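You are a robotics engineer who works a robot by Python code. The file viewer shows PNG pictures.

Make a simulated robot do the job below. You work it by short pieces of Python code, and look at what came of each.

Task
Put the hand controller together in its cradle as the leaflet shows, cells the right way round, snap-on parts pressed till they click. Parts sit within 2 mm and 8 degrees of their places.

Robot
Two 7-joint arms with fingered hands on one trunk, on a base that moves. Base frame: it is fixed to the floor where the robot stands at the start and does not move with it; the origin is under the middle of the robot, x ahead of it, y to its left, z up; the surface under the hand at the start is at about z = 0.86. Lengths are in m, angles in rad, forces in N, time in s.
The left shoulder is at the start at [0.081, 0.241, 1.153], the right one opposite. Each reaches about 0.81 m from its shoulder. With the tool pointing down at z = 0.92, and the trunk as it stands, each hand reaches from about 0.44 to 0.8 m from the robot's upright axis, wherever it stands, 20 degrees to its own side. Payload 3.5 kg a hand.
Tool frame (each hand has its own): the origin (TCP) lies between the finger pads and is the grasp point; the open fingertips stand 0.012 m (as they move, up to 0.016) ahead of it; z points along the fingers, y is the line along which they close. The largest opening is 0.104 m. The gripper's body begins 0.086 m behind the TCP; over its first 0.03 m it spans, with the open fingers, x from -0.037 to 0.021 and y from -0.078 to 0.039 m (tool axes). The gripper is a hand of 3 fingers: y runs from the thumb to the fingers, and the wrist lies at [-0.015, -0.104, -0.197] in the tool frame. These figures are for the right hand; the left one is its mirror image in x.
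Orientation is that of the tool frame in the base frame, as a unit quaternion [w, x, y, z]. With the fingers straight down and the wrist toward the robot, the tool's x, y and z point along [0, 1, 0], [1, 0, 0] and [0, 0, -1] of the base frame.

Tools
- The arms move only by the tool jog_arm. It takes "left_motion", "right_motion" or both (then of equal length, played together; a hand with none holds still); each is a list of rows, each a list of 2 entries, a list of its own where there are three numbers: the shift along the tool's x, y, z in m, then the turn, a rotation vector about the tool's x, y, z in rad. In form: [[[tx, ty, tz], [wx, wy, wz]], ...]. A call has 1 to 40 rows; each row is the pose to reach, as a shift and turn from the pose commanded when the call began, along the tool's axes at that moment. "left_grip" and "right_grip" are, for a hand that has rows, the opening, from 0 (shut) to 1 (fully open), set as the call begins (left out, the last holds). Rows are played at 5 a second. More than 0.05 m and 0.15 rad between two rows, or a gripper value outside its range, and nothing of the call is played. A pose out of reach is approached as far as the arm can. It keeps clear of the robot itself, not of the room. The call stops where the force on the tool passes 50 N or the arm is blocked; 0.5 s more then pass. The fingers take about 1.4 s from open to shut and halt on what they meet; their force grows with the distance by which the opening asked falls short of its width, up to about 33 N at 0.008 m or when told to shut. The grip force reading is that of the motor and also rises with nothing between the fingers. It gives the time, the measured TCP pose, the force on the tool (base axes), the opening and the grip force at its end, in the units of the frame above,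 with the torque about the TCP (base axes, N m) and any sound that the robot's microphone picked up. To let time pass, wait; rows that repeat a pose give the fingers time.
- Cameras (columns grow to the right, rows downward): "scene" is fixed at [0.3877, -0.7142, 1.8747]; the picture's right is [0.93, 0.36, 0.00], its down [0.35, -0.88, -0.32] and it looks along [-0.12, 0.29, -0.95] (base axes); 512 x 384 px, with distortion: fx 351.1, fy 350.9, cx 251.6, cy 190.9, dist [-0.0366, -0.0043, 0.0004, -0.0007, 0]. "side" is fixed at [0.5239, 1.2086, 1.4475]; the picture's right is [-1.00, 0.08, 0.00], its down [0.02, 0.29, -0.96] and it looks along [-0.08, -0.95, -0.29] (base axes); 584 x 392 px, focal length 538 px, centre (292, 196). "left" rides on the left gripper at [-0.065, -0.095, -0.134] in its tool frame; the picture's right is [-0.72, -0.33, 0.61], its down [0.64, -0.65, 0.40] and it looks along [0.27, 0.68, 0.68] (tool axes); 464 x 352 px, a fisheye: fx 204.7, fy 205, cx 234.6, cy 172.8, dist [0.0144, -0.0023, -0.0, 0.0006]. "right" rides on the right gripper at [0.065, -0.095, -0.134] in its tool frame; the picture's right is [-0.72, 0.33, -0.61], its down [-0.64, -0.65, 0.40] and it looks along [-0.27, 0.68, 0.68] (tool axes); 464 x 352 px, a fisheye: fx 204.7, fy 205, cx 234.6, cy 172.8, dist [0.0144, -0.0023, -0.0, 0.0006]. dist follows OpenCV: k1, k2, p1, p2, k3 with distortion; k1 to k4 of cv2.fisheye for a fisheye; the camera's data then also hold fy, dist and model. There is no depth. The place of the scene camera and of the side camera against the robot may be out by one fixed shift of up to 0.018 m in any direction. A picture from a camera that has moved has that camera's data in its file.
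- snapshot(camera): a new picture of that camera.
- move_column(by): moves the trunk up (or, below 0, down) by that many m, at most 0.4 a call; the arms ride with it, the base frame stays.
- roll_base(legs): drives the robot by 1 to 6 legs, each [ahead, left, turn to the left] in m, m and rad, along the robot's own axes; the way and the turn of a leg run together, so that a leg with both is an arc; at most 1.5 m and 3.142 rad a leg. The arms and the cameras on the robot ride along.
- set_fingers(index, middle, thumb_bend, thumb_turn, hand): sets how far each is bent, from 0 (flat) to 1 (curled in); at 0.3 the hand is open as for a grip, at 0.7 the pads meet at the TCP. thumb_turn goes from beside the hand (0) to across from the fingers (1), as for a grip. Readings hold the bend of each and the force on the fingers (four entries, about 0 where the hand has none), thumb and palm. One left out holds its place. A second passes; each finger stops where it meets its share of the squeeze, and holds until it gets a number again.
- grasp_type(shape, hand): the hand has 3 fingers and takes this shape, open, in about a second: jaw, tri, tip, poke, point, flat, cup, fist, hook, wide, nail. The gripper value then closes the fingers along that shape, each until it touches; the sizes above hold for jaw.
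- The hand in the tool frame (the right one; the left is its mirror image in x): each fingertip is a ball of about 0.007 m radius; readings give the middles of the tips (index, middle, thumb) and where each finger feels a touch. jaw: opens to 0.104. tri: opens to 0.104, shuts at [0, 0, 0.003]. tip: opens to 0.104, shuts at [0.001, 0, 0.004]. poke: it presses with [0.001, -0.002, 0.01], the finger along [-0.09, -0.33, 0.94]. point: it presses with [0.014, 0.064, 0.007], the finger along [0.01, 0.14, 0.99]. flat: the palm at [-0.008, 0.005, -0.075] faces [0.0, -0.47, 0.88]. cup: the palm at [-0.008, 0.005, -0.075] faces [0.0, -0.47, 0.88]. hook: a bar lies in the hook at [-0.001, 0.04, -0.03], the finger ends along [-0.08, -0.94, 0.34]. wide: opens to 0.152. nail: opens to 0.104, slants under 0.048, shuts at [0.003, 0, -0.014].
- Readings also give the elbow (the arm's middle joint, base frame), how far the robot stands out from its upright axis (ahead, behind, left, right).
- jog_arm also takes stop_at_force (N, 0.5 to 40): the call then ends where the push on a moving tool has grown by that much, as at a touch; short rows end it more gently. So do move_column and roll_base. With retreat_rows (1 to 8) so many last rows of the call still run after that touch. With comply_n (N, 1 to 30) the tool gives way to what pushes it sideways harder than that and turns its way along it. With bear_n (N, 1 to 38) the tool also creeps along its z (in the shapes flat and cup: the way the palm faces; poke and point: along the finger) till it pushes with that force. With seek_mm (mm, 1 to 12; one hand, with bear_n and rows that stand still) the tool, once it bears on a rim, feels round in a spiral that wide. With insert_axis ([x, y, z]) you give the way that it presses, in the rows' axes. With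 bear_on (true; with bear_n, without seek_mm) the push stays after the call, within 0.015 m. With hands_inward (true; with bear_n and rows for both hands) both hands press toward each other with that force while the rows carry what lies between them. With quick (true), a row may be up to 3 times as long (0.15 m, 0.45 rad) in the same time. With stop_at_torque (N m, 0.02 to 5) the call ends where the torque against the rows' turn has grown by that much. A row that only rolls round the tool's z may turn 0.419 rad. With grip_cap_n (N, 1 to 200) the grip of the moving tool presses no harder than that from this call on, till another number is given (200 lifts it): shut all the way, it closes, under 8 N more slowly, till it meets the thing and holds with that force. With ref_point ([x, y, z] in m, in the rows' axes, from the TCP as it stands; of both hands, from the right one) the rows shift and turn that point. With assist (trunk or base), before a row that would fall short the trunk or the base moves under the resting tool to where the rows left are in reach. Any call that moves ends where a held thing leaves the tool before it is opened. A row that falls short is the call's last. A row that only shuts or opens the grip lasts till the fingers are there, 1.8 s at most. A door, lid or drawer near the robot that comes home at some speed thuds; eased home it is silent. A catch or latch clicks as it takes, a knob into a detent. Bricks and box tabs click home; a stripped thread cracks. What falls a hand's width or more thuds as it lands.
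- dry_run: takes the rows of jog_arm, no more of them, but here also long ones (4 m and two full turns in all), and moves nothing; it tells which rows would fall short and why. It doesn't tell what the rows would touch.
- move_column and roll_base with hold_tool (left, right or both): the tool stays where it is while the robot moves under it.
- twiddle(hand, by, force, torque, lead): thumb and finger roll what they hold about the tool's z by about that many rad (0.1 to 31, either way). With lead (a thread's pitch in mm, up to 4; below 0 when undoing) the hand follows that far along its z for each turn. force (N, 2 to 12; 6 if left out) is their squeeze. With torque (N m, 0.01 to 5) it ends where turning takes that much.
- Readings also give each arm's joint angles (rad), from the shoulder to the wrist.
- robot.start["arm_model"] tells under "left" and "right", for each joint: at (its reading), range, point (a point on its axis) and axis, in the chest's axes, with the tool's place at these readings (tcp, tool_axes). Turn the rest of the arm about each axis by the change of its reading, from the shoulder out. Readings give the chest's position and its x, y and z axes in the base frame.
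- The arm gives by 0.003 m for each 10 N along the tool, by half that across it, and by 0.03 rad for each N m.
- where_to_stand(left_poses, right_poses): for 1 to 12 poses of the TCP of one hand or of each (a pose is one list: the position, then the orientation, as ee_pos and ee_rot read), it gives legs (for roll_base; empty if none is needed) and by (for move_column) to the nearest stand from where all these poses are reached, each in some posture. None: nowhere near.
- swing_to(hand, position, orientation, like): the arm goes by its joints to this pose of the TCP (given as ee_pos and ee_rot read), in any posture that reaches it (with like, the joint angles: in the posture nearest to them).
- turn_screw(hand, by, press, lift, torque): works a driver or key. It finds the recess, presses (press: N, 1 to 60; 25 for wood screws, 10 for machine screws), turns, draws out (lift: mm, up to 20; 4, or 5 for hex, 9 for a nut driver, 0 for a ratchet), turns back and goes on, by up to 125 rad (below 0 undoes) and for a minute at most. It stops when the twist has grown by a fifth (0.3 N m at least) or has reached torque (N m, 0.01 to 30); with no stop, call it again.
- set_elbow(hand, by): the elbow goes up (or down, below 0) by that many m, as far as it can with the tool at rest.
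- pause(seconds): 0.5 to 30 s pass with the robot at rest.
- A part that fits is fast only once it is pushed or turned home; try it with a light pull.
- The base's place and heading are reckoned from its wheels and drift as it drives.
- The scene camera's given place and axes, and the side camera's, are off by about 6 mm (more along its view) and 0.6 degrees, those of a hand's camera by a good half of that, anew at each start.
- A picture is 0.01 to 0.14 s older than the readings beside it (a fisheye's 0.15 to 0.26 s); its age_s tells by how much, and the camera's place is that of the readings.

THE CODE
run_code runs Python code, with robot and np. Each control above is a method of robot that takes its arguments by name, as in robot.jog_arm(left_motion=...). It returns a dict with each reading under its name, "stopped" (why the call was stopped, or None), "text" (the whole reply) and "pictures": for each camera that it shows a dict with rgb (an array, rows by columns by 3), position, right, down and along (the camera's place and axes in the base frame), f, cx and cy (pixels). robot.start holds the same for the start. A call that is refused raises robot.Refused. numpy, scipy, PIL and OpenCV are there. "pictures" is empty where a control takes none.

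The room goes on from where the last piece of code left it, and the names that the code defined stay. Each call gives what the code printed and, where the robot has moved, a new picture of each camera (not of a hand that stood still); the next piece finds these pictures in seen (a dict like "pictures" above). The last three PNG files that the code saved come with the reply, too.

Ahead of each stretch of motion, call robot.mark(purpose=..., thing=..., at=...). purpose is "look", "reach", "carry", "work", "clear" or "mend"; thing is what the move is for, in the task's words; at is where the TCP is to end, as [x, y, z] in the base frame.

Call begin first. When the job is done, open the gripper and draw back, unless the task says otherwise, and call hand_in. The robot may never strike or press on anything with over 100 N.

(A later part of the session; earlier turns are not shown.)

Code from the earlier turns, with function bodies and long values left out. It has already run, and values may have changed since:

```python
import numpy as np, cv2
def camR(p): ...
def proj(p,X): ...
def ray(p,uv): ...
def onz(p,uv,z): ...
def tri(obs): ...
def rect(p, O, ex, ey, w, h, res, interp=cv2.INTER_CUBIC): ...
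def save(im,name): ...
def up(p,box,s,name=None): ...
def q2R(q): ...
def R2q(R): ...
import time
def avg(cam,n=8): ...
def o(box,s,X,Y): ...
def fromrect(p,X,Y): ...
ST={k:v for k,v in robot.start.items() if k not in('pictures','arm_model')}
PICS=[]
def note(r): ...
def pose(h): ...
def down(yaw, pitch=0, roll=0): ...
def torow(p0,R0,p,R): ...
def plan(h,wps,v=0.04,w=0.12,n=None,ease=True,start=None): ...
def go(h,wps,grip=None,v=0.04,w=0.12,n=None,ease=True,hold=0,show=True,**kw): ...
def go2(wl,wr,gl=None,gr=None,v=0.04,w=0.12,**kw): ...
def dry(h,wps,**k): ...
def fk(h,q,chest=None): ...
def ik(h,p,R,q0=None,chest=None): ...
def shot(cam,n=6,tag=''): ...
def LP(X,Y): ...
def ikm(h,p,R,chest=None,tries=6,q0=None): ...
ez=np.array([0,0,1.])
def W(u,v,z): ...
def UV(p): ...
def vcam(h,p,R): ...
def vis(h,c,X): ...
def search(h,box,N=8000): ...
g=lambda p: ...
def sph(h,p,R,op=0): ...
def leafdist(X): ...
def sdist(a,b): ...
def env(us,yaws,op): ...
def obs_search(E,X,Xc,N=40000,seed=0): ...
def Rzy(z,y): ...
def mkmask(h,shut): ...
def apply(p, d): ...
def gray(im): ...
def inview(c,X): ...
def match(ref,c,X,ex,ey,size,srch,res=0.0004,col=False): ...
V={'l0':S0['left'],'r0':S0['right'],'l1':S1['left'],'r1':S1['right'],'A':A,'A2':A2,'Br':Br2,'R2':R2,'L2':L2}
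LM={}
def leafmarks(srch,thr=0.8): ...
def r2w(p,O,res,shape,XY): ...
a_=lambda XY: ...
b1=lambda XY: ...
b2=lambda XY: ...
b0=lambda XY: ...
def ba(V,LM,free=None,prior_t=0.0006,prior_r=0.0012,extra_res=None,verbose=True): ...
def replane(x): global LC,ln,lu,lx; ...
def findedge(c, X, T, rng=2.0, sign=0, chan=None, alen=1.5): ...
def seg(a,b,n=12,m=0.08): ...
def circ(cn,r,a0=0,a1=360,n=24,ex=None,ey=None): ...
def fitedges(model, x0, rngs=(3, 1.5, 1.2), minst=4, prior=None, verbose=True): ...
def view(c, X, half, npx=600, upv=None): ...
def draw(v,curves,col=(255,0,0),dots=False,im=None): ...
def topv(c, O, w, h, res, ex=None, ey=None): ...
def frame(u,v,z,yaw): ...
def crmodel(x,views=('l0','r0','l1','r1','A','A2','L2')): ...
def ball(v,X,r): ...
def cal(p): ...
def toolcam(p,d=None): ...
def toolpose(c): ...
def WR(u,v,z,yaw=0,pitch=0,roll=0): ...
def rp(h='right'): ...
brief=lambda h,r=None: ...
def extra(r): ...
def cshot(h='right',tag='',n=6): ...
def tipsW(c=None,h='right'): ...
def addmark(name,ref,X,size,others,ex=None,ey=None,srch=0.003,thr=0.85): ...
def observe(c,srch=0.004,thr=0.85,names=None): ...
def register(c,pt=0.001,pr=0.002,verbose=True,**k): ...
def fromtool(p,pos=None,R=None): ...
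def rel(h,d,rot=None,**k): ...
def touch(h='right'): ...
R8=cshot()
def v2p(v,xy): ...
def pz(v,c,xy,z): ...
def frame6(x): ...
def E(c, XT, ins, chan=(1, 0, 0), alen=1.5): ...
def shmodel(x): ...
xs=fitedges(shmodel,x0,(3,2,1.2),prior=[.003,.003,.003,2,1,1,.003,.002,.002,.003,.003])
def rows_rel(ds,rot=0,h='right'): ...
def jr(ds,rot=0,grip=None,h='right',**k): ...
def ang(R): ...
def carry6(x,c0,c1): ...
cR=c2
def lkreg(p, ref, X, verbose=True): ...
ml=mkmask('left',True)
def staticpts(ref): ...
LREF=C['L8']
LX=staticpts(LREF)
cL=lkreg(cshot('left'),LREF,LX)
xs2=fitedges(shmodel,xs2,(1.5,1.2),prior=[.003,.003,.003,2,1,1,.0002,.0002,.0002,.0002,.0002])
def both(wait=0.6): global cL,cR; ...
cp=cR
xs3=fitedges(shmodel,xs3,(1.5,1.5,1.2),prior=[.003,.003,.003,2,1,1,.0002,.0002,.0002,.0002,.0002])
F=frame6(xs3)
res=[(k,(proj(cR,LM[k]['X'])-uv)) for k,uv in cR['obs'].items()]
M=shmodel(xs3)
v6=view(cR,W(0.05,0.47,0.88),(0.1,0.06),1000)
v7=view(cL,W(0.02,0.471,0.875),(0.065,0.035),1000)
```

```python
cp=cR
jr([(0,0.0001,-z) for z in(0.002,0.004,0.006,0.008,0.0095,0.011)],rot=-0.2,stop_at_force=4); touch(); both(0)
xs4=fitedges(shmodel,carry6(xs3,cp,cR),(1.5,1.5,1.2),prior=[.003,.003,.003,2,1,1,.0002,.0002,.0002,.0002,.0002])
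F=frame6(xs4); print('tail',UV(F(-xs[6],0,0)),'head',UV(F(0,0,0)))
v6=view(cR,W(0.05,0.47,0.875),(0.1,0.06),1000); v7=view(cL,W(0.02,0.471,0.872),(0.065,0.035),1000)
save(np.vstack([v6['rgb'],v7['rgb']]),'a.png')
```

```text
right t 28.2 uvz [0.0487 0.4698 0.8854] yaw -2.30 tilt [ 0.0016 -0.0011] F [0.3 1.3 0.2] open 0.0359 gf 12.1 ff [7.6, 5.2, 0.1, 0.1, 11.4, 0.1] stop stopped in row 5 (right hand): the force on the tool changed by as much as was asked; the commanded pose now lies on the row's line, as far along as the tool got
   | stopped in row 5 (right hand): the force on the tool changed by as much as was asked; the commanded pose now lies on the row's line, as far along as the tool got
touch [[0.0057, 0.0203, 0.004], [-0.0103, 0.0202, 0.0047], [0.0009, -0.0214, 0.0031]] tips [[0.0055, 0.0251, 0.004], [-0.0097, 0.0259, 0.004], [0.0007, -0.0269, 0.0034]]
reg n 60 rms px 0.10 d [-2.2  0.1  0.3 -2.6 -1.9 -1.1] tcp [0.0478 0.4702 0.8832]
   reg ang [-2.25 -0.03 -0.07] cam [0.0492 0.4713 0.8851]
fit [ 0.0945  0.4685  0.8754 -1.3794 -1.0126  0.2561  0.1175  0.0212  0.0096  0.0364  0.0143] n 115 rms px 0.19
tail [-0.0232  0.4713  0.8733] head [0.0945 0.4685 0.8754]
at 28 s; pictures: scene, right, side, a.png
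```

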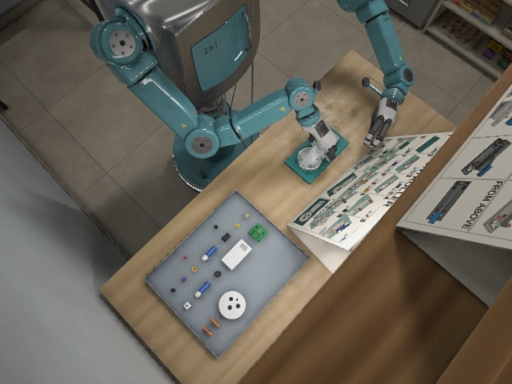

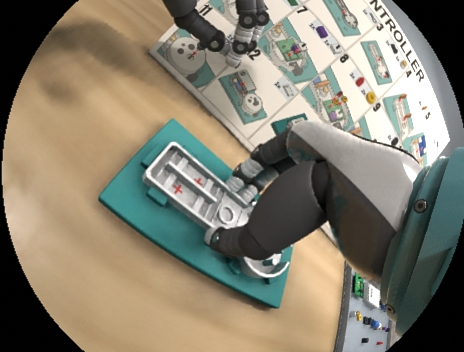

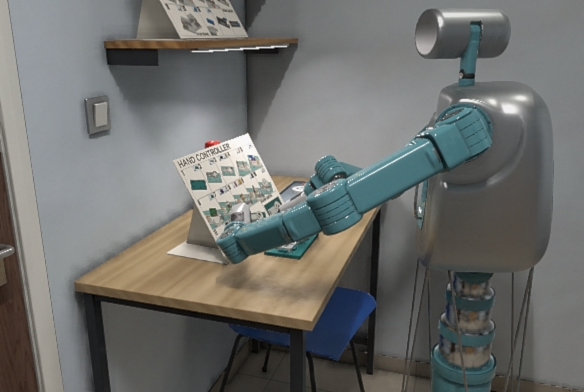

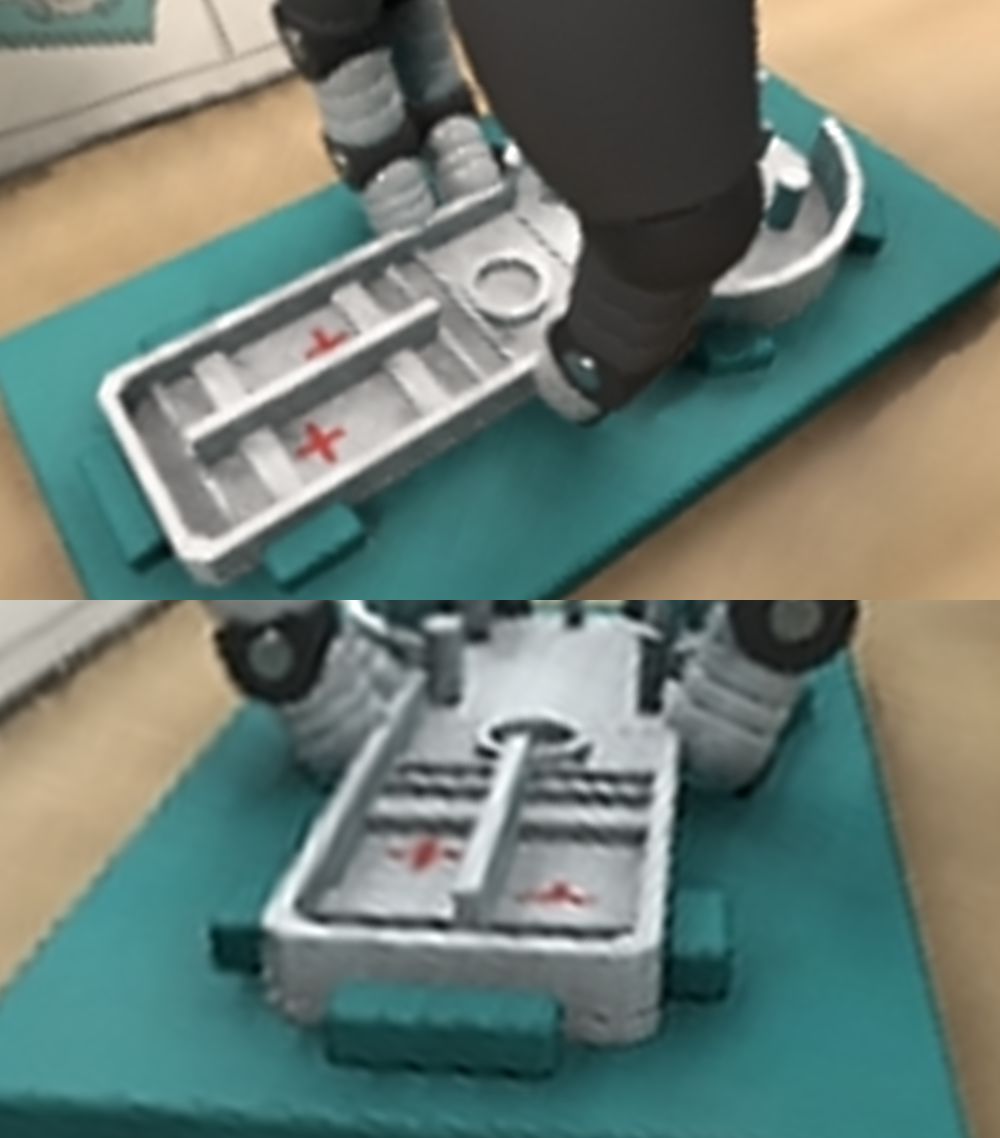

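```python
robot.mark(purpose='clear',thing='lower shell',at=W(0.048,0.47,0.915).tolist())
jr([(0,0,-0.0005),(0,0,-0.0005),(0,0,0.001)],grip=0.5)
robot.mark(purpose='reach',thing='motor',at=W(0.345,0.445,0.89).tolist())
go('right',[WR(0.05,0.470,0.908,-2),WR(0.09,0.474,0.925,-1),WR(0.165,0.485,0.925,0)],v=0.03)
r=note(robot.grasp_type(shape='tip',hand='right')); rp(); touch(); print(ST['right_bend'])
both(0)
v6=topv(cR,W(0.057,0.47,0.876),0.19,0.1,0.00014); v7=view(cL,W(0.04,0.471,0.872),(0.075,0.04),1357)
save(np.vstack([v6['rgb'],v7['rgb']]),'a.png'); S_sh=(cR,cL)
```

```text
right t 30.2 uvz [0.0487 0.4698 0.8854] yaw -2.30 tilt [ 0.0016 -0.0011] F [-1.2 -0.2 -0.9] open 0.0487 gf 0.0 ff [0.0, 0.0, 0.0, 0.0, 0.1, 0.0] stop None
right t 32.0 uvz [0.1645 0.4844 0.9256] yaw 0.08 tilt [-0.0039  0.005 ] F [ 0.1 -1.   0.9] open 0.0513 gf 0.1 ff [0.0, 0.0, 0.1, 0.0, 0.0, 0.1] stop None
right t 32.9 uvz [0.1642 0.4842 0.9257] yaw -0.08 tilt [-0.0022  0.0039] F [ 0.2 -0.6 -0.5] open 0.0919 gf 0.0 ff [0.1, 0.0, 0.0, 0.1, 0.0, 0.0] stop None
touch None tips [[0.0006, 0.0577, 0.0022], [-0.0095, -0.0043, -0.043], [0.0008, -0.0575, 0.0017]]
[0.31, 0.9, 0.35, 0.98]
reg n 62 rms px 0.14 d [-0.7  0.7 -0.7  0.6  0.   0.5] tcp [0.1653 0.485  0.9245]
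   reg ang [ 0.01 -0.22  0.2 ] cam [0.1656 0.486  0.9248]
at 33 s; pictures: scene, right, side, a.png
```

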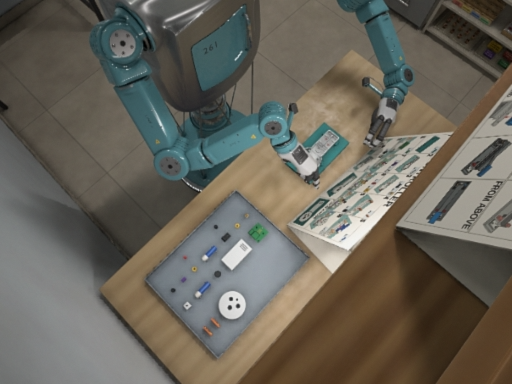

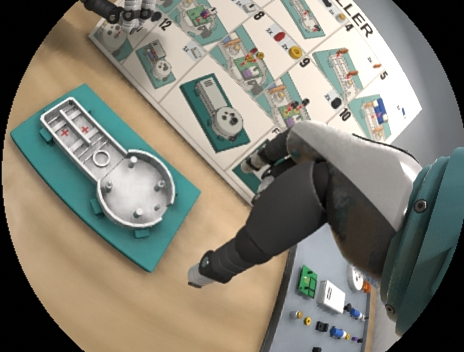

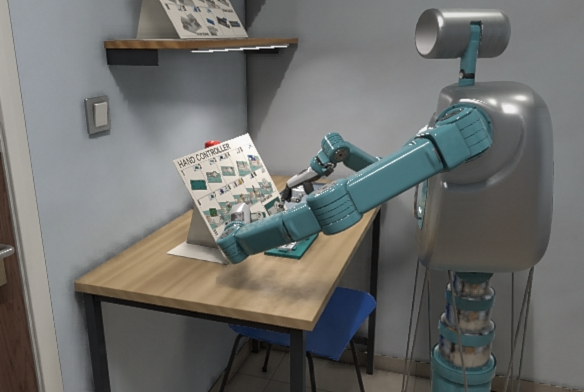

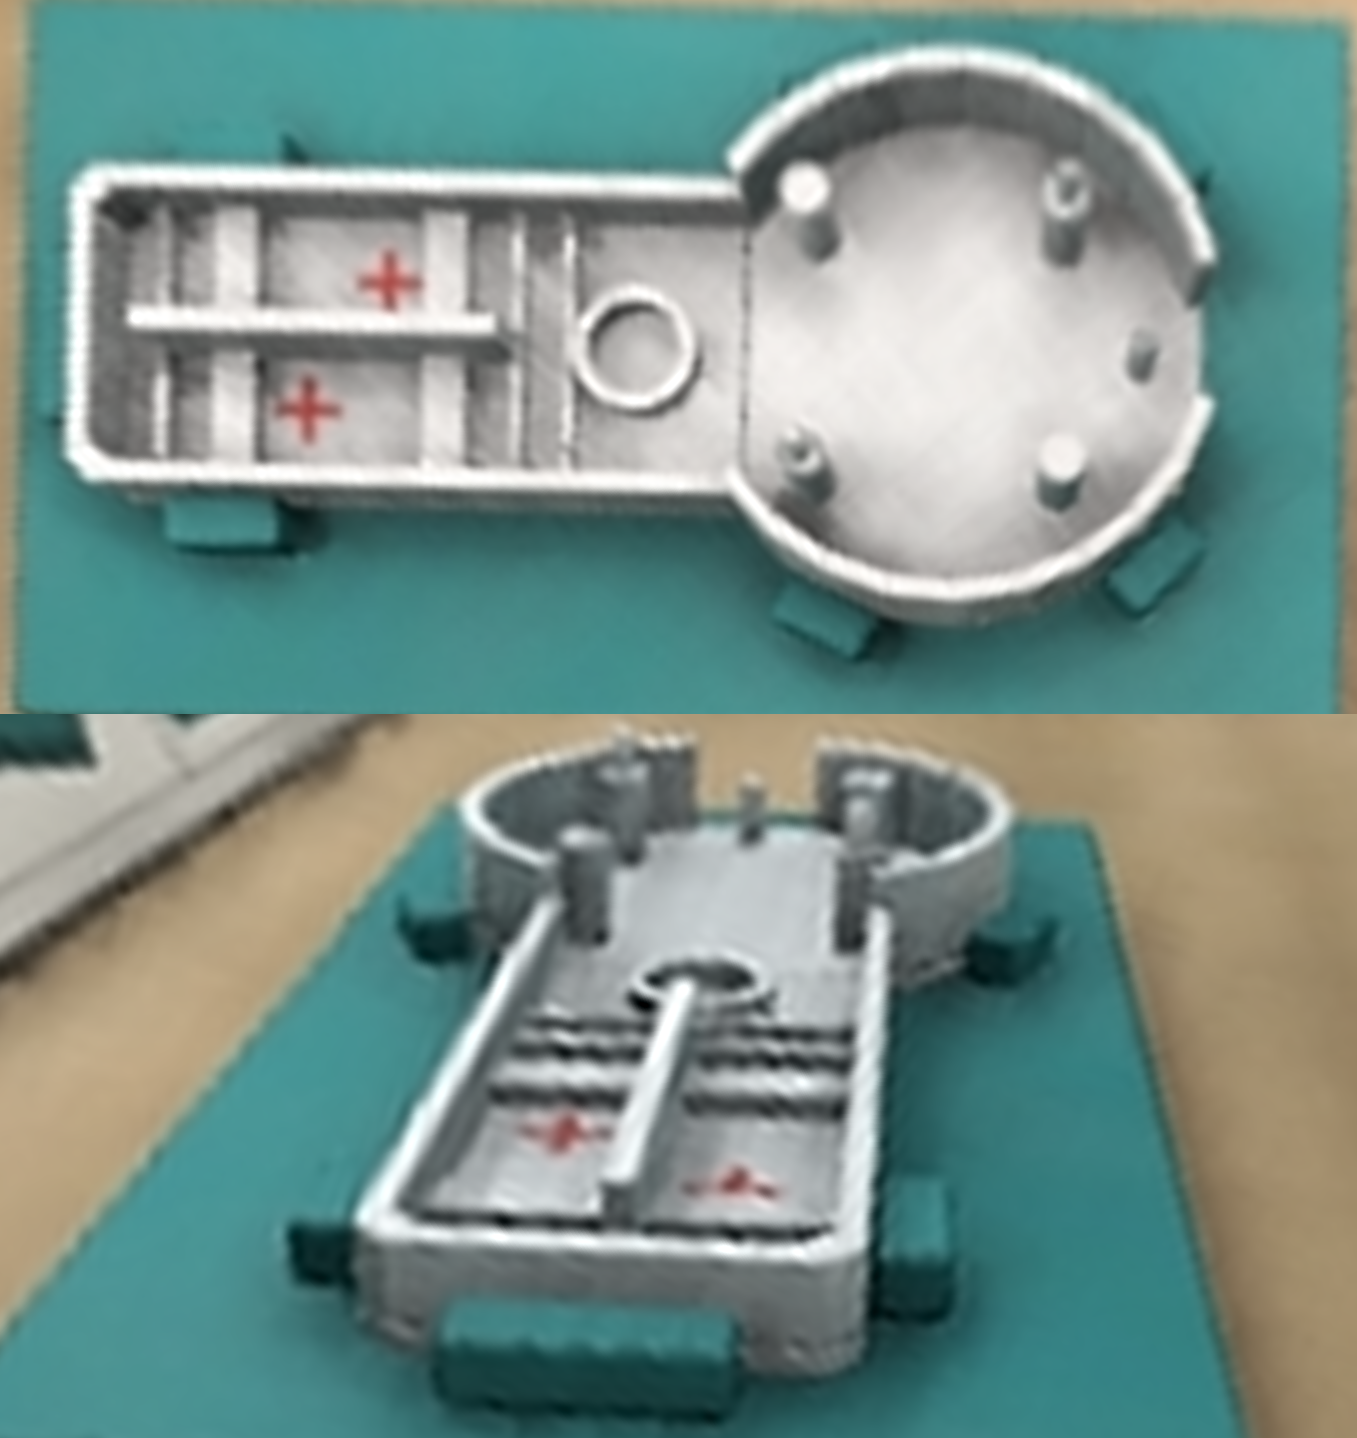

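```python
src=open('lib4.py').read().replace("np.tile([prior_t]*3+[prior_r]*3,nv))","np.concatenate([np.array([prior_t]*3+[prior_r]*3)*V[k].get('loose',1) for k in vk]))"); open('lib4.py','w').write(src); exec(src)
for k in [k for k in LM if k.startswith('x_')]: del LM[k]
for k in('A','A2','R2','R3','R8','L2','l1','r1'): V[k]['loose']=2.5
def raw(c): return [p for p in PICS if p['rgb'] is c['rgb']][0]
def addview(nm,c,loose=1):
    V[nm]=raw(c); V[nm]['loose']=loose
    for k,uv in c['obs'].items():
        if np.abs(proj(c,LM[k]['X'])-uv).max()<0.7: LM[k]['obs'][nm]=uv
addview('Rs',S_sh[0])
cl=dict(S_sh[1]); cl['mask']=ml; cl['obs']=observe(cl,names='lf'); addview('Ls',cl)
pp=[p for p in PICS if p['cam']=='right' and p['st']['t']==26.6][-1]; c=cal(pp); c['mask']=R8['mask']; addview('Rp',register(c))
ST_={'plusN':((308,408),(733,470)),'plusF':((390,281),(565,417)),'postFL':((805,185),(583,122)),'postNR':((1060,455),(868,62)),'pinFR':((1072,170),(622,22)),'trigpin':((1146,338),(750,66)),'ring':((635,347),(700,268)),'ribL':((130,317),(620,462)),'ribR':((493,323),(685,268))}
for k,(a,b) in ST_.items():
    X,e=tri([(v6,a),(v7,b)]); LM['s_'+k]=dict(X=X,obs={'Rs':v2p(v6,a),'Ls':v2p(v7,b)},sd=0.4,gone=True)
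x,C=ba(V,LM,prior_t=0.0006,prior_r=0.0012); DC={'left':x[0:6].copy(),'right':x[6:12].copy()}; replane(x)
for k in LM:
    if k[:2] in('c_','s_','t_'): print(k,UV(LM[k]['X']),{v:(proj(C[v],LM[k]['X'])-uv).round(1).tolist() for v,uv in LM[k]['obs'].items()} if k[0]=='s' else '')
for k in V:
    h=V[k]['cam']; p,R=toolpose(C[k]); st=V[k]['st']
    if h=='right': print(k,'ee-reg',(UV(st[h+'_ee_pos']-p)*1000).round(1),'cam-reg',(UV(toolpose(cal(V[k]))[0]-p)*1000).round(1))
tc=toolcam(V['Rs']); print(tc['position']); tips=np.array(V['Rs']['st']['right_fingertips']); row=[]
for pp,i in((V['Rs'],0),(V['Rs'],2),(V['R2'],0)):
    tc=toolcam(pp); tips=np.array(pp['st']['right_fingertips']); v=view(tc,tips[i],0.025,400,np.array([0,0,-1.])); row.append(draw(v,[ball(v,t,0.007) for t in tips]))
save(np.hstack(row),'a.png')
```

```text
reg n 59 rms px 0.20 d [-1.7 -0.2 -0.3 -0.2 -2.7  1.1] tcp [0.0481 0.4708 0.8887]
rms 0.2551146924955005 med 0.12386056905376108
left  [ 2.0041 -1.0363 -1.9238 -6.1642  2.3301  3.5485] +- [1.5693 1.062  0.7712 2.2457 1.4588 1.7149]
right [ 2.8018  1.5257  2.7444 -6.2791 -1.339  -3.5299] +- [0.835  1.5868 1.0681 1.8702 1.8028 1.4285]
drift [ 0.0812 -1.8807 -6.6167] plane [ 0.0003 -0.0001  0.0017]
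   l0 84 [ 0.26  0.22  0.26 -0.46 -0.77  0.29]
   r0 80 [ 0.04  0.03  0.08 -0.54  0.28  0.04]
   l1 53 [ 1.16  1.31 -0.15 -2.53  0.97  0.59]
   r1 13 [-0.49  0.41 -0.03 -0.38 -0.64 -1.12]
   A 76 [ 0.65 -0.91 -0.66  0.12  1.35 -0.03]
   A2 62 [-0.82 -0.55 -0.61 -1.77 -0.1  -0.73]
   Br 19 [ 0.31 -0.04  0.09  0.14  0.32  0.17]
   R2 15 [ 0.02 -0.41  0.32  0.76  0.1   0.33]
   L2 10 [-0.38  0.05 -0.05  0.81  0.95  0.67]
   R3 8 [ 0.48 -1.5  -0.17  1.27  0.49 -0.37]
   R8 61 [ 1.74  0.45  0.78 -1.06  1.64 -1.51]
   L8 17 [-0.13 -0.07 -0.14  0.2   0.08 -0.03]
   Rs 70 [ 0.13  0.46 -0.49 -0.02  0.59 -0.27]
   Ls 22 [-0.15 -0.18  0.03  0.55  0.27 -0.2 ]
   Rp 58 [-0.65 -0.22  0.28  0.08 -1.49  0.35]
t_hnl [0.3476 0.4891 0.8741] 
t_hfr [0.3822 0.5222 0.8757] 
t_trace [0.3589 0.5038 0.8768] 
t_groove [0.4244 0.504  0.8807] 
c_FL [-0.0375  0.5247  0.8713] 
c_NL [-0.0386  0.4223  0.8722] 
c_FR [0.1521 0.5209 0.8717] 
c_NR [0.151  0.4185 0.8753] 
s_plusN [0.0048 0.4635 0.8763] {'Rs': [0.0, -0.0], 'Ls': [0.0, 0.0]}
s_plusF [0.0161 0.4812 0.8761] {'Rs': [-0.1, 0.1], 'Ls': [-0.2, -0.0]}
s_postFL [0.0763 0.4874 0.889 ] {'Rs': [-0.0, 0.0], 'Ls': [-0.1, -0.0]}
s_postNR [0.1094 0.4524 0.889 ] {'Rs': [0.0, -0.0], 'Ls': [0.0, -0.0]}
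s_pinFR [0.1108 0.4867 0.8936] {'Rs': [-0.0, 0.1], 'Ls': [-0.1, -0.0]}
s_trigpin [0.121  0.4693 0.8851] {'Rs': [0.0, -0.0], 'Ls': [0.0, 0.0]}
s_ring [0.0513 0.4706 0.8793] {'Rs': [-0.0, 0.0], 'Ls': [-0.0, -0.0]}
s_ribL [-0.0138  0.4719  0.8856] {'Rs': [-0.0, 0.0], 'Ls': [-0.1, -0.0]}
s_ribR [0.0344 0.471  0.8856] {'Rs': [-0.1, 0.1], 'Ls': [-0.2, -0.0]}
r0 ee-reg [-5.6  0.1  0.2] cam-reg [-4.8  0.8  0. ]
r1 ee-reg [0.7 0.9 0.1] cam-reg [0.1 0.5 0.5]
Br ee-reg [ 0.3 -0.6 -0.3] cam-reg [-0.2 -0.2 -0.2]
R2 ee-reg [ 0.1 -0.1  0.3] cam-reg [ 0.2 -0.6  0. ]
R3 ee-reg [ 0.4  1.1 -1.4] cam-reg [ 0.7 -1.2 -1.1]
R8 ee-reg [-2.   0.1 -0.4] cam-reg [-2.1 -0.7 -0.5]
Rs ee-reg [-1.8 -1.2  0.6] cam-reg [-0.3  0.6 -0.3]
Rp ee-reg [ 0.2 -0.8  0.5] cam-reg [ 0.7 -0.1  0.7]
[ 0.0624 -0.0927 -0.1319]
at 33 s; pictures: a.png
```

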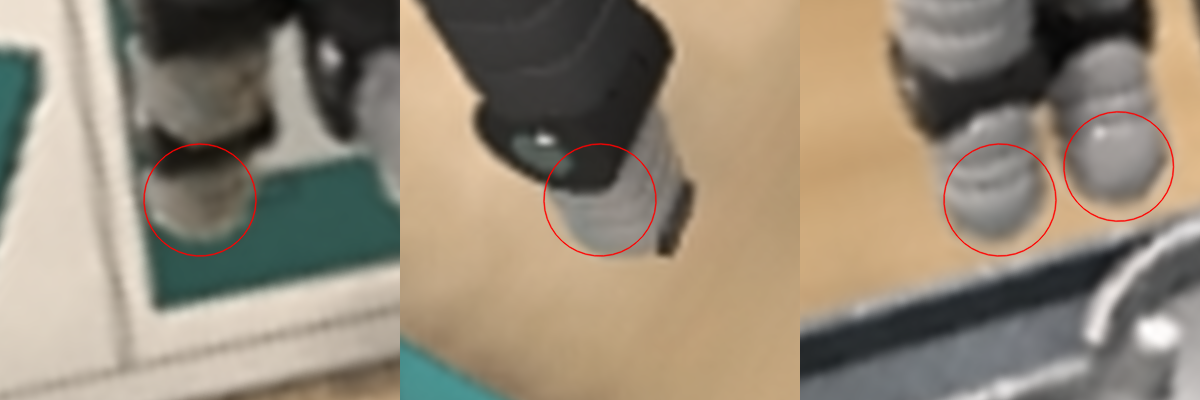

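```python
for k in('Rs','Rp','R8','Br','R2','R3'): C[k]['mask']=R8['mask']
LREF=C['Ls']; LX=staticpts(LREF)
SH={k[2:]:LM[k]['X'].copy() for k in LM if k.startswith('s_')}
def mont(items,name='a.png',cols=None):
    ims=[np.clip(i['rgb'] if isinstance(i,dict) else i,0,255).astype(np.uint8) for i in items]; cols=cols or len(ims)
    H=max(i.shape[0] for i in ims); Wd=max(i.shape[1] for i in ims); rows=-(-len(ims)//cols); out=np.zeros((rows*H,cols*Wd,3),np.uint8)
    for k,i in enumerate(ims): out[(k//cols)*H:(k//cols)*H+i.shape[0],(k%cols)*Wd:(k%cols)*Wd+i.shape[1]]=i
    save(out,name)
vs=[view(C[k],X,0.025,330) for X in(W(0.352,0.448,0.875),W(0.437,0.447,0.872),W(0.392,0.446,0.87)) for k in('Br','R2','Rs','r1')]
mont(vs,cols=4)
```

```text
at 33 s; pictures: a.png
```

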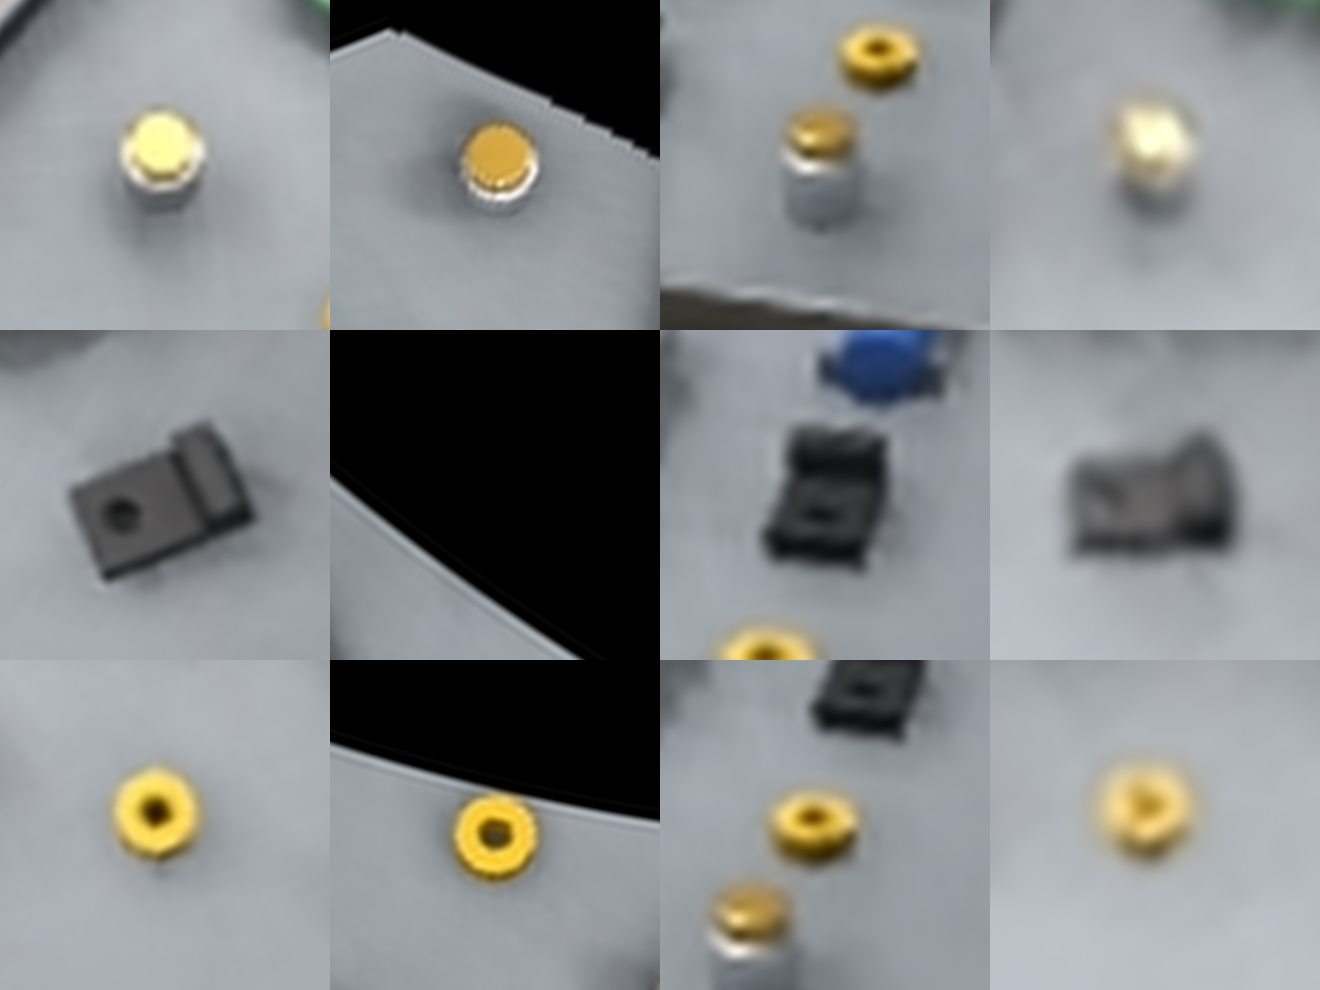

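```python
for nm,ob in {'motor top':[(0,(161,142)),(1,(169,155)),(2,(162,127)),(3,(165,138))],'motor base':[(0,(161,177)),(2,(162,207))],'dome':[(8,(156,150)),(9,(165,174)),(10,(154,158))],'trig hole':[(4,(121,184)),(6,(160,182))],'paddle':[(4,(208,143)),(6,(178,108))],
  'trig NL top':[(4,(103,240)),(6,(205,206))],'trig FL top':[(4,(68,156)),(6,(104,199))],'trig NL bot':[(4,(107,252)),(6,(203,230))]}.items():
    X,e=tri([(vs[i],xy) for i,xy in ob]); print(nm,UV(X),np.round(e,0).tolist())
v=view(C['Rs'],W(0.45,0.47,0.87),(0.12,0.07),1300); save(v['rgb'],'a.png')
```

```text
motor top [0.3515 0.4483 0.8822] [[2.0, 2.0], [-1.0, -1.0], [-1.0, 0.0], [-3.0, -1.0]]
motor base [0.3512 0.4482 0.8676] [[-0.0, 0.0], [-0.0, -0.0]]
dome [0.3904 0.4474 0.8719] [[0.0, 0.0], [0.0, -1.0], [-1.0, 0.0]]
trig hole [0.4296 0.4465 0.8731] [[0.0, 0.0], [-0.0, -0.0]]
paddle [0.4434 0.4458 0.8784] [[-0.0, -1.0], [1.0, 0.0]]
trig NL top [0.4237 0.4392 0.8731] [[1.0, 2.0], [-2.0, -1.0]]
trig FL top [0.4241 0.4539 0.8726] [[0.0, 0.0], [-0.0, -0.0]]
trig NL bot [0.4239 0.4389 0.8687] [[-0.0, -1.0], [1.0, 0.0]]
at 33 s; pictures: a.png
```

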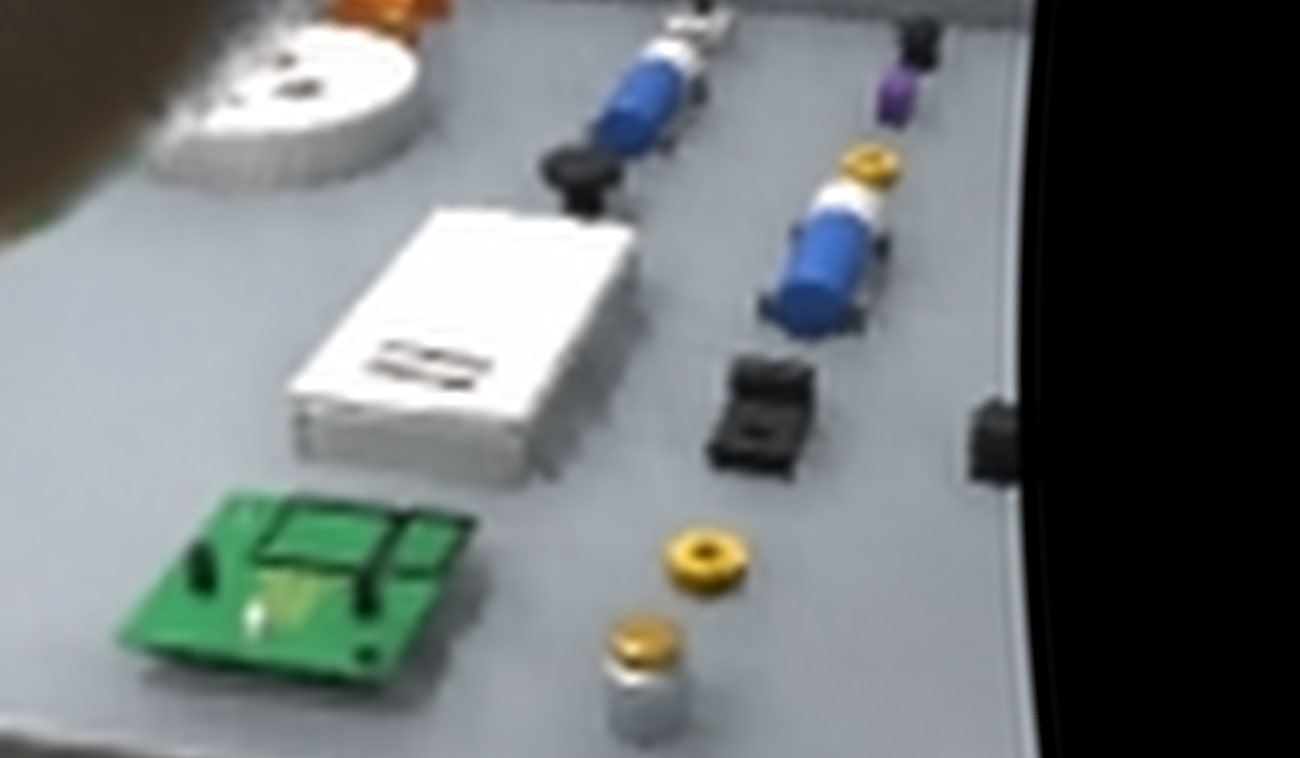

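```python
ZF=0.8677
MOT=W(0.3513,0.4483,ZF)
robot.mark(purpose='reach',thing='motor',at=(MOT+ez*0.0148).tolist())
go('right',[WR(0.27,0.462,0.925),WR(0.343,0.449,0.916),WR(0.3513,0.4483,0.901)],grip=0.27,v=0.03,hold=2); touch()
cR=register(cshot()); tp=tipsW(cR); print(UV(tp))
v=view(cR,MOT+ez*0.015,0.04,800)
def cyl(B,r,h): return [circ(B,r),circ(B+ez*h,r)]
save(draw(v,cyl(MOT,0.006,0.0105)+[circ(MOT+ez*0.0145,0.005)]+[ball(v,t,0.005) for t in tp[[0,2]]]),'a.png')
```

```text
right t 35.5 uvz [0.3523 0.4511 0.9019] yaw -0.08 tilt [ 0.005  -0.0034] F [ 0.8 -0.1 -0.6] open 0.0267 gf 0.1 ff [0.0, 0.0, 0.0, 0.1, 0.0, 0.1] stop None
touch None tips [[0.0002, 0.0204, 0.0039], [-0.009, -0.0043, -0.0464], [-0.0004, -0.022, 0.0023]]
reg n 17 rms px 0.06 d [ 0.6  0.4 -0.1 -0.3  0.8 -0.2] tcp [0.3529 0.4518 0.9018]
[[0.3527 0.4722 0.8979]
 [0.3618 0.4476 0.9483]
 [0.3533 0.4298 0.8996]]
at 36 s; pictures: scene, right, side, a.png
```

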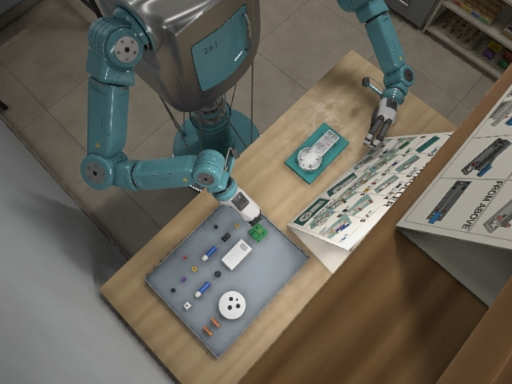

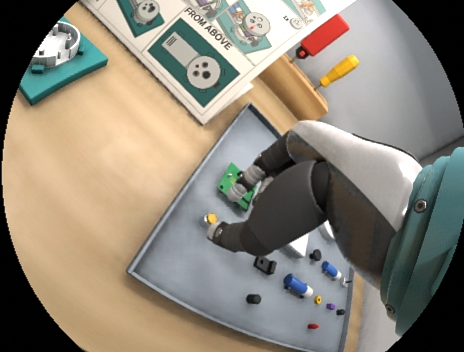

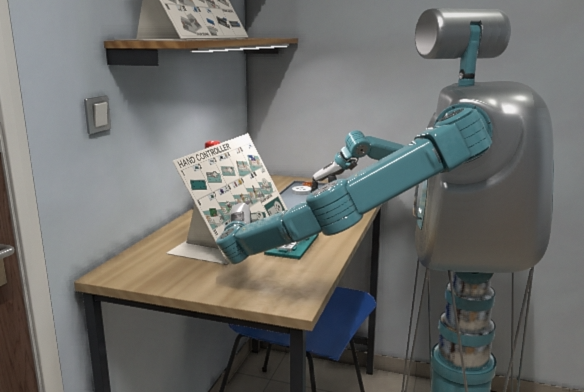

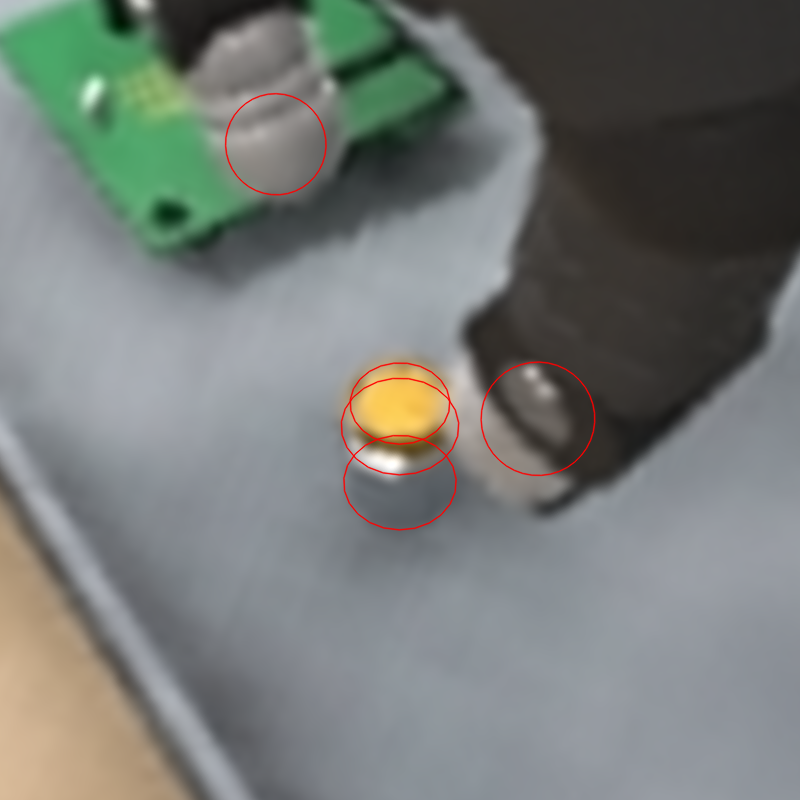

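```python
pl=[p for p in PICS if p['cam']=='left' and p['st']['t']==26.6][-1]; pl['mask']=R8['mask']; c=lkreg(pl,LREF,LX)
tp=tipsW(C['Rp']); print(UV(tp)); v=view(c,tp.mean(0)*0+W(0.048,0.471,0.89),(0.05,0.028),1300)
im=draw(v,[ball(v,t,0.007) for t in tp]+[t for t in tp]); 
for z in(0.8735,): im=draw(v,[np.array([W(0.048,0.43,z),W(0.048,0.51,z)])],(255,255,0),im=im)
save(im,'a.png'); print(UV(c['position']))
```

```text
lk n 59 med flow [ 0. -0.] med res 0.01 d [-0.02 -0.03 -0.01 -0.1   0.03 -0.17]
[[0.0445 0.4969 0.8851]
 [0.0597 0.4972 0.8851]
 [0.0484 0.4443 0.8863]]
[-0.169   0.4521  0.9596]
at 36 s; pictures: a.png
```

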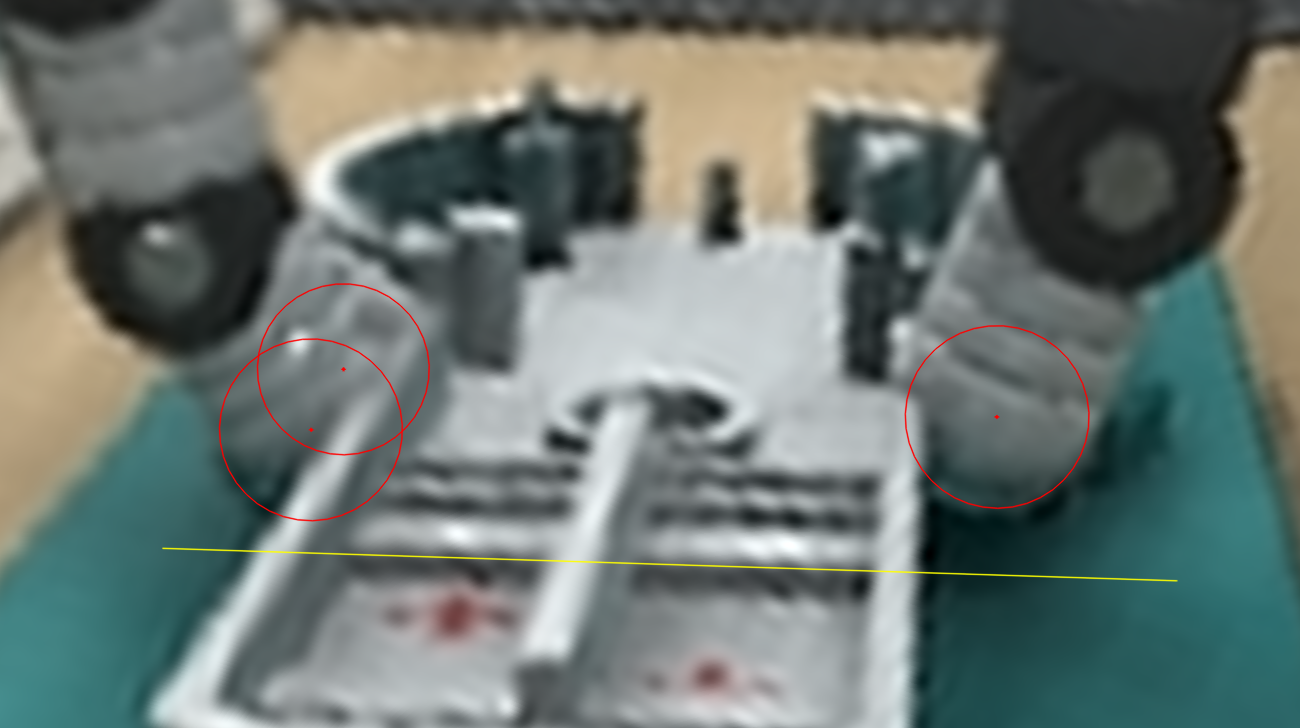

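```python
def est(c=None):
    # plan from the registered pose instead of the noisy reading
    p,R=toolpose(cR if c is None else c); ST['right_ee_pos']=p.tolist(); ST['right_ee_rot']=R2q(R)
est()
go('right',[WR(0.3516,0.4488,0.893),WR(0.3516,0.4488,0.8812)],v=0.008)
r=jr([(0,0,0)],grip=0.0,grip_cap_n=8); touch()
cR=register(cshot()); tp=tipsW(cR); print(UV(tp))
v=view(cR,MOT+ez*0.01,0.03,700)
save(draw(v,cyl(MOT,0.006,0.0105)+[circ(MOT+ez*0.0145,0.005)]+[t for t in tp[[0,2]]]),'a.png')
```

```text
right t 36.8 uvz [0.3505 0.4484 0.8812] yaw -0.08 tilt [ 0.005  -0.0034] F [ 0.4  0.2 -1.3] open 0.0278 gf 0.1 ff [0.0, 0.0, 0.0, 0.0, 0.0, 0.1] stop None
right t 38.6 uvz [0.3504 0.4484 0.8814] yaw -0.08 tilt [ 0.005  -0.0034] F [-0.1  0.4  0.3] open 0.0064 gf 8.4 ff [6.8, 0.1, 0.0, 0.0, 6.9, 0.0] stop None
touch [[-0.0002, 0.0055, 0.0031], None, [-0.0015, -0.0057, 0.003]] tips [[0.0014, 0.0095, 0.004], [-0.0093, -0.0045, -0.0522], [-0.0001, -0.0123, 0.0025]]
reg n 11 rms px 0.04 d [-0.2 -0.4 -0.1  0.4 -0.3  0.2] tcp [0.3512 0.448  0.8806]
[[0.3498 0.4575 0.8765]
 [0.3602 0.4436 0.9328]
 [0.3513 0.4357 0.8781]]
at 39 s; pictures: scene, right, side, a.png
```

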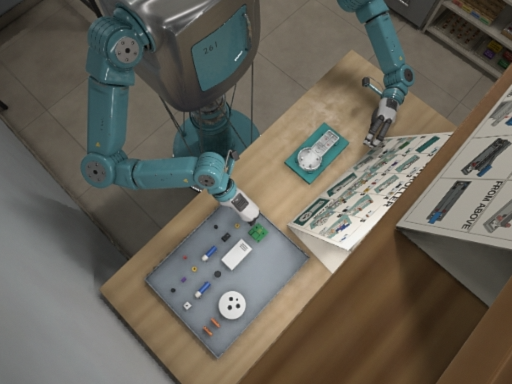

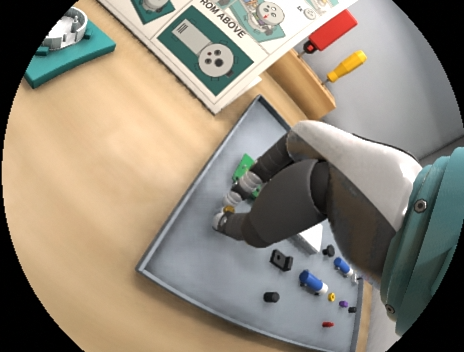

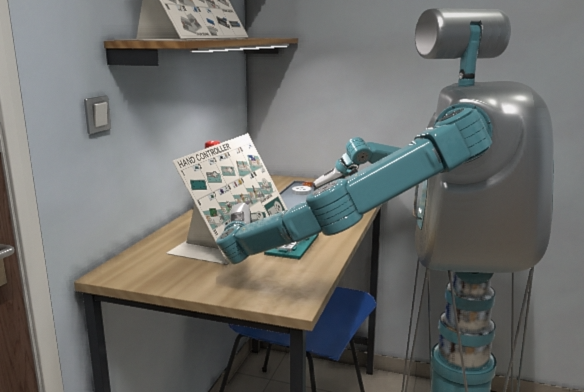

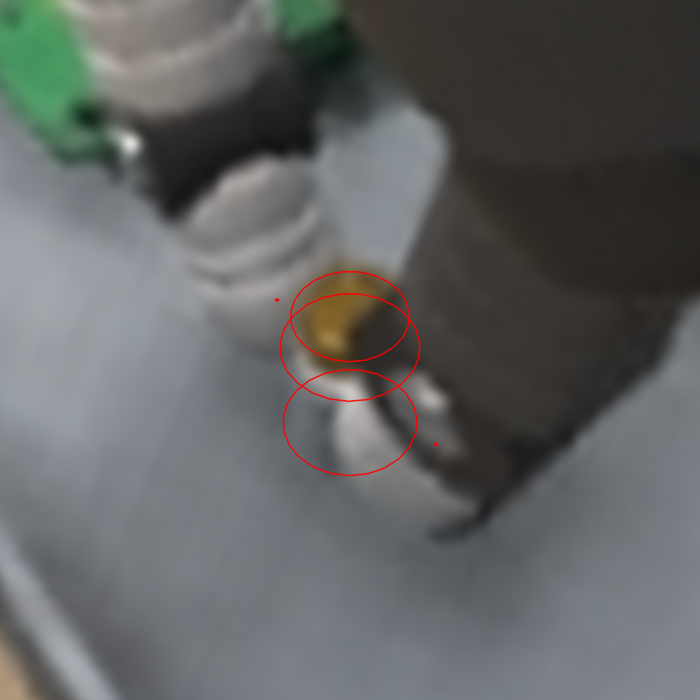

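```python
est(); g0=cR
robot.mark(purpose='carry',thing='motor',at=W(0.0513,0.4706,0.889).tolist())
go('right',[WR(0.350,0.448,0.90),WR(0.31,0.452,0.92,5),WR(0.12,0.468,0.92,35),WR(0.056,0.4706,0.912,40),WR(0.0513,0.4706,0.8975,40)],v=0.032,hold=2); touch(); both(0)
RING=SH['ring']
def two(X,curves=(),half=0.028,npx=650,name='a.png',extra_=()):
    vs=[view(c,X,half,npx) for c in(cR,cL)]; mont([draw(v,curves) for v in vs]+list(extra_),name,cols=2); return vs
p,R=toolpose(cR); p0,R0=toolpose(g0); B=p+R@R0.T@(MOT-p0); print('expected base',UV(B))
vs=two(RING+ez*0.008,[circ(B,0.006),circ(B+ez*0.0145,0.005),circ(RING,0.0065)])
```

```text
right t 41.7 uvz [0.0535 0.4688 0.8969] yaw 39.92 tilt [-0.0024 -0.0015] F [-0.4  0.1 -0.3] open 0.0065 gf 8.2 ff [7.4, 0.0, 0.0, 0.1, 7.1, 0.0] stop None
touch [[0.0005, 0.0054, 0.004], None, [-0.0012, -0.0059, 0.0037]] tips [[0.0014, 0.0095, 0.004], [-0.0091, -0.0019, -0.0581], [-0.0001, -0.0123, 0.0025]]
reg n 42 rms px 0.12 d [ 0.6  0.6 -0.2  1.3 -0.6 -0.3] tcp [0.0527 0.4703 0.8963]
   reg ang [40.19 -0.14 -0.08] cam [0.0521 0.4701 0.8959]
expected base [0.0525 0.4706 0.8834]
at 42 s; pictures: scene, right, side, a.png
```

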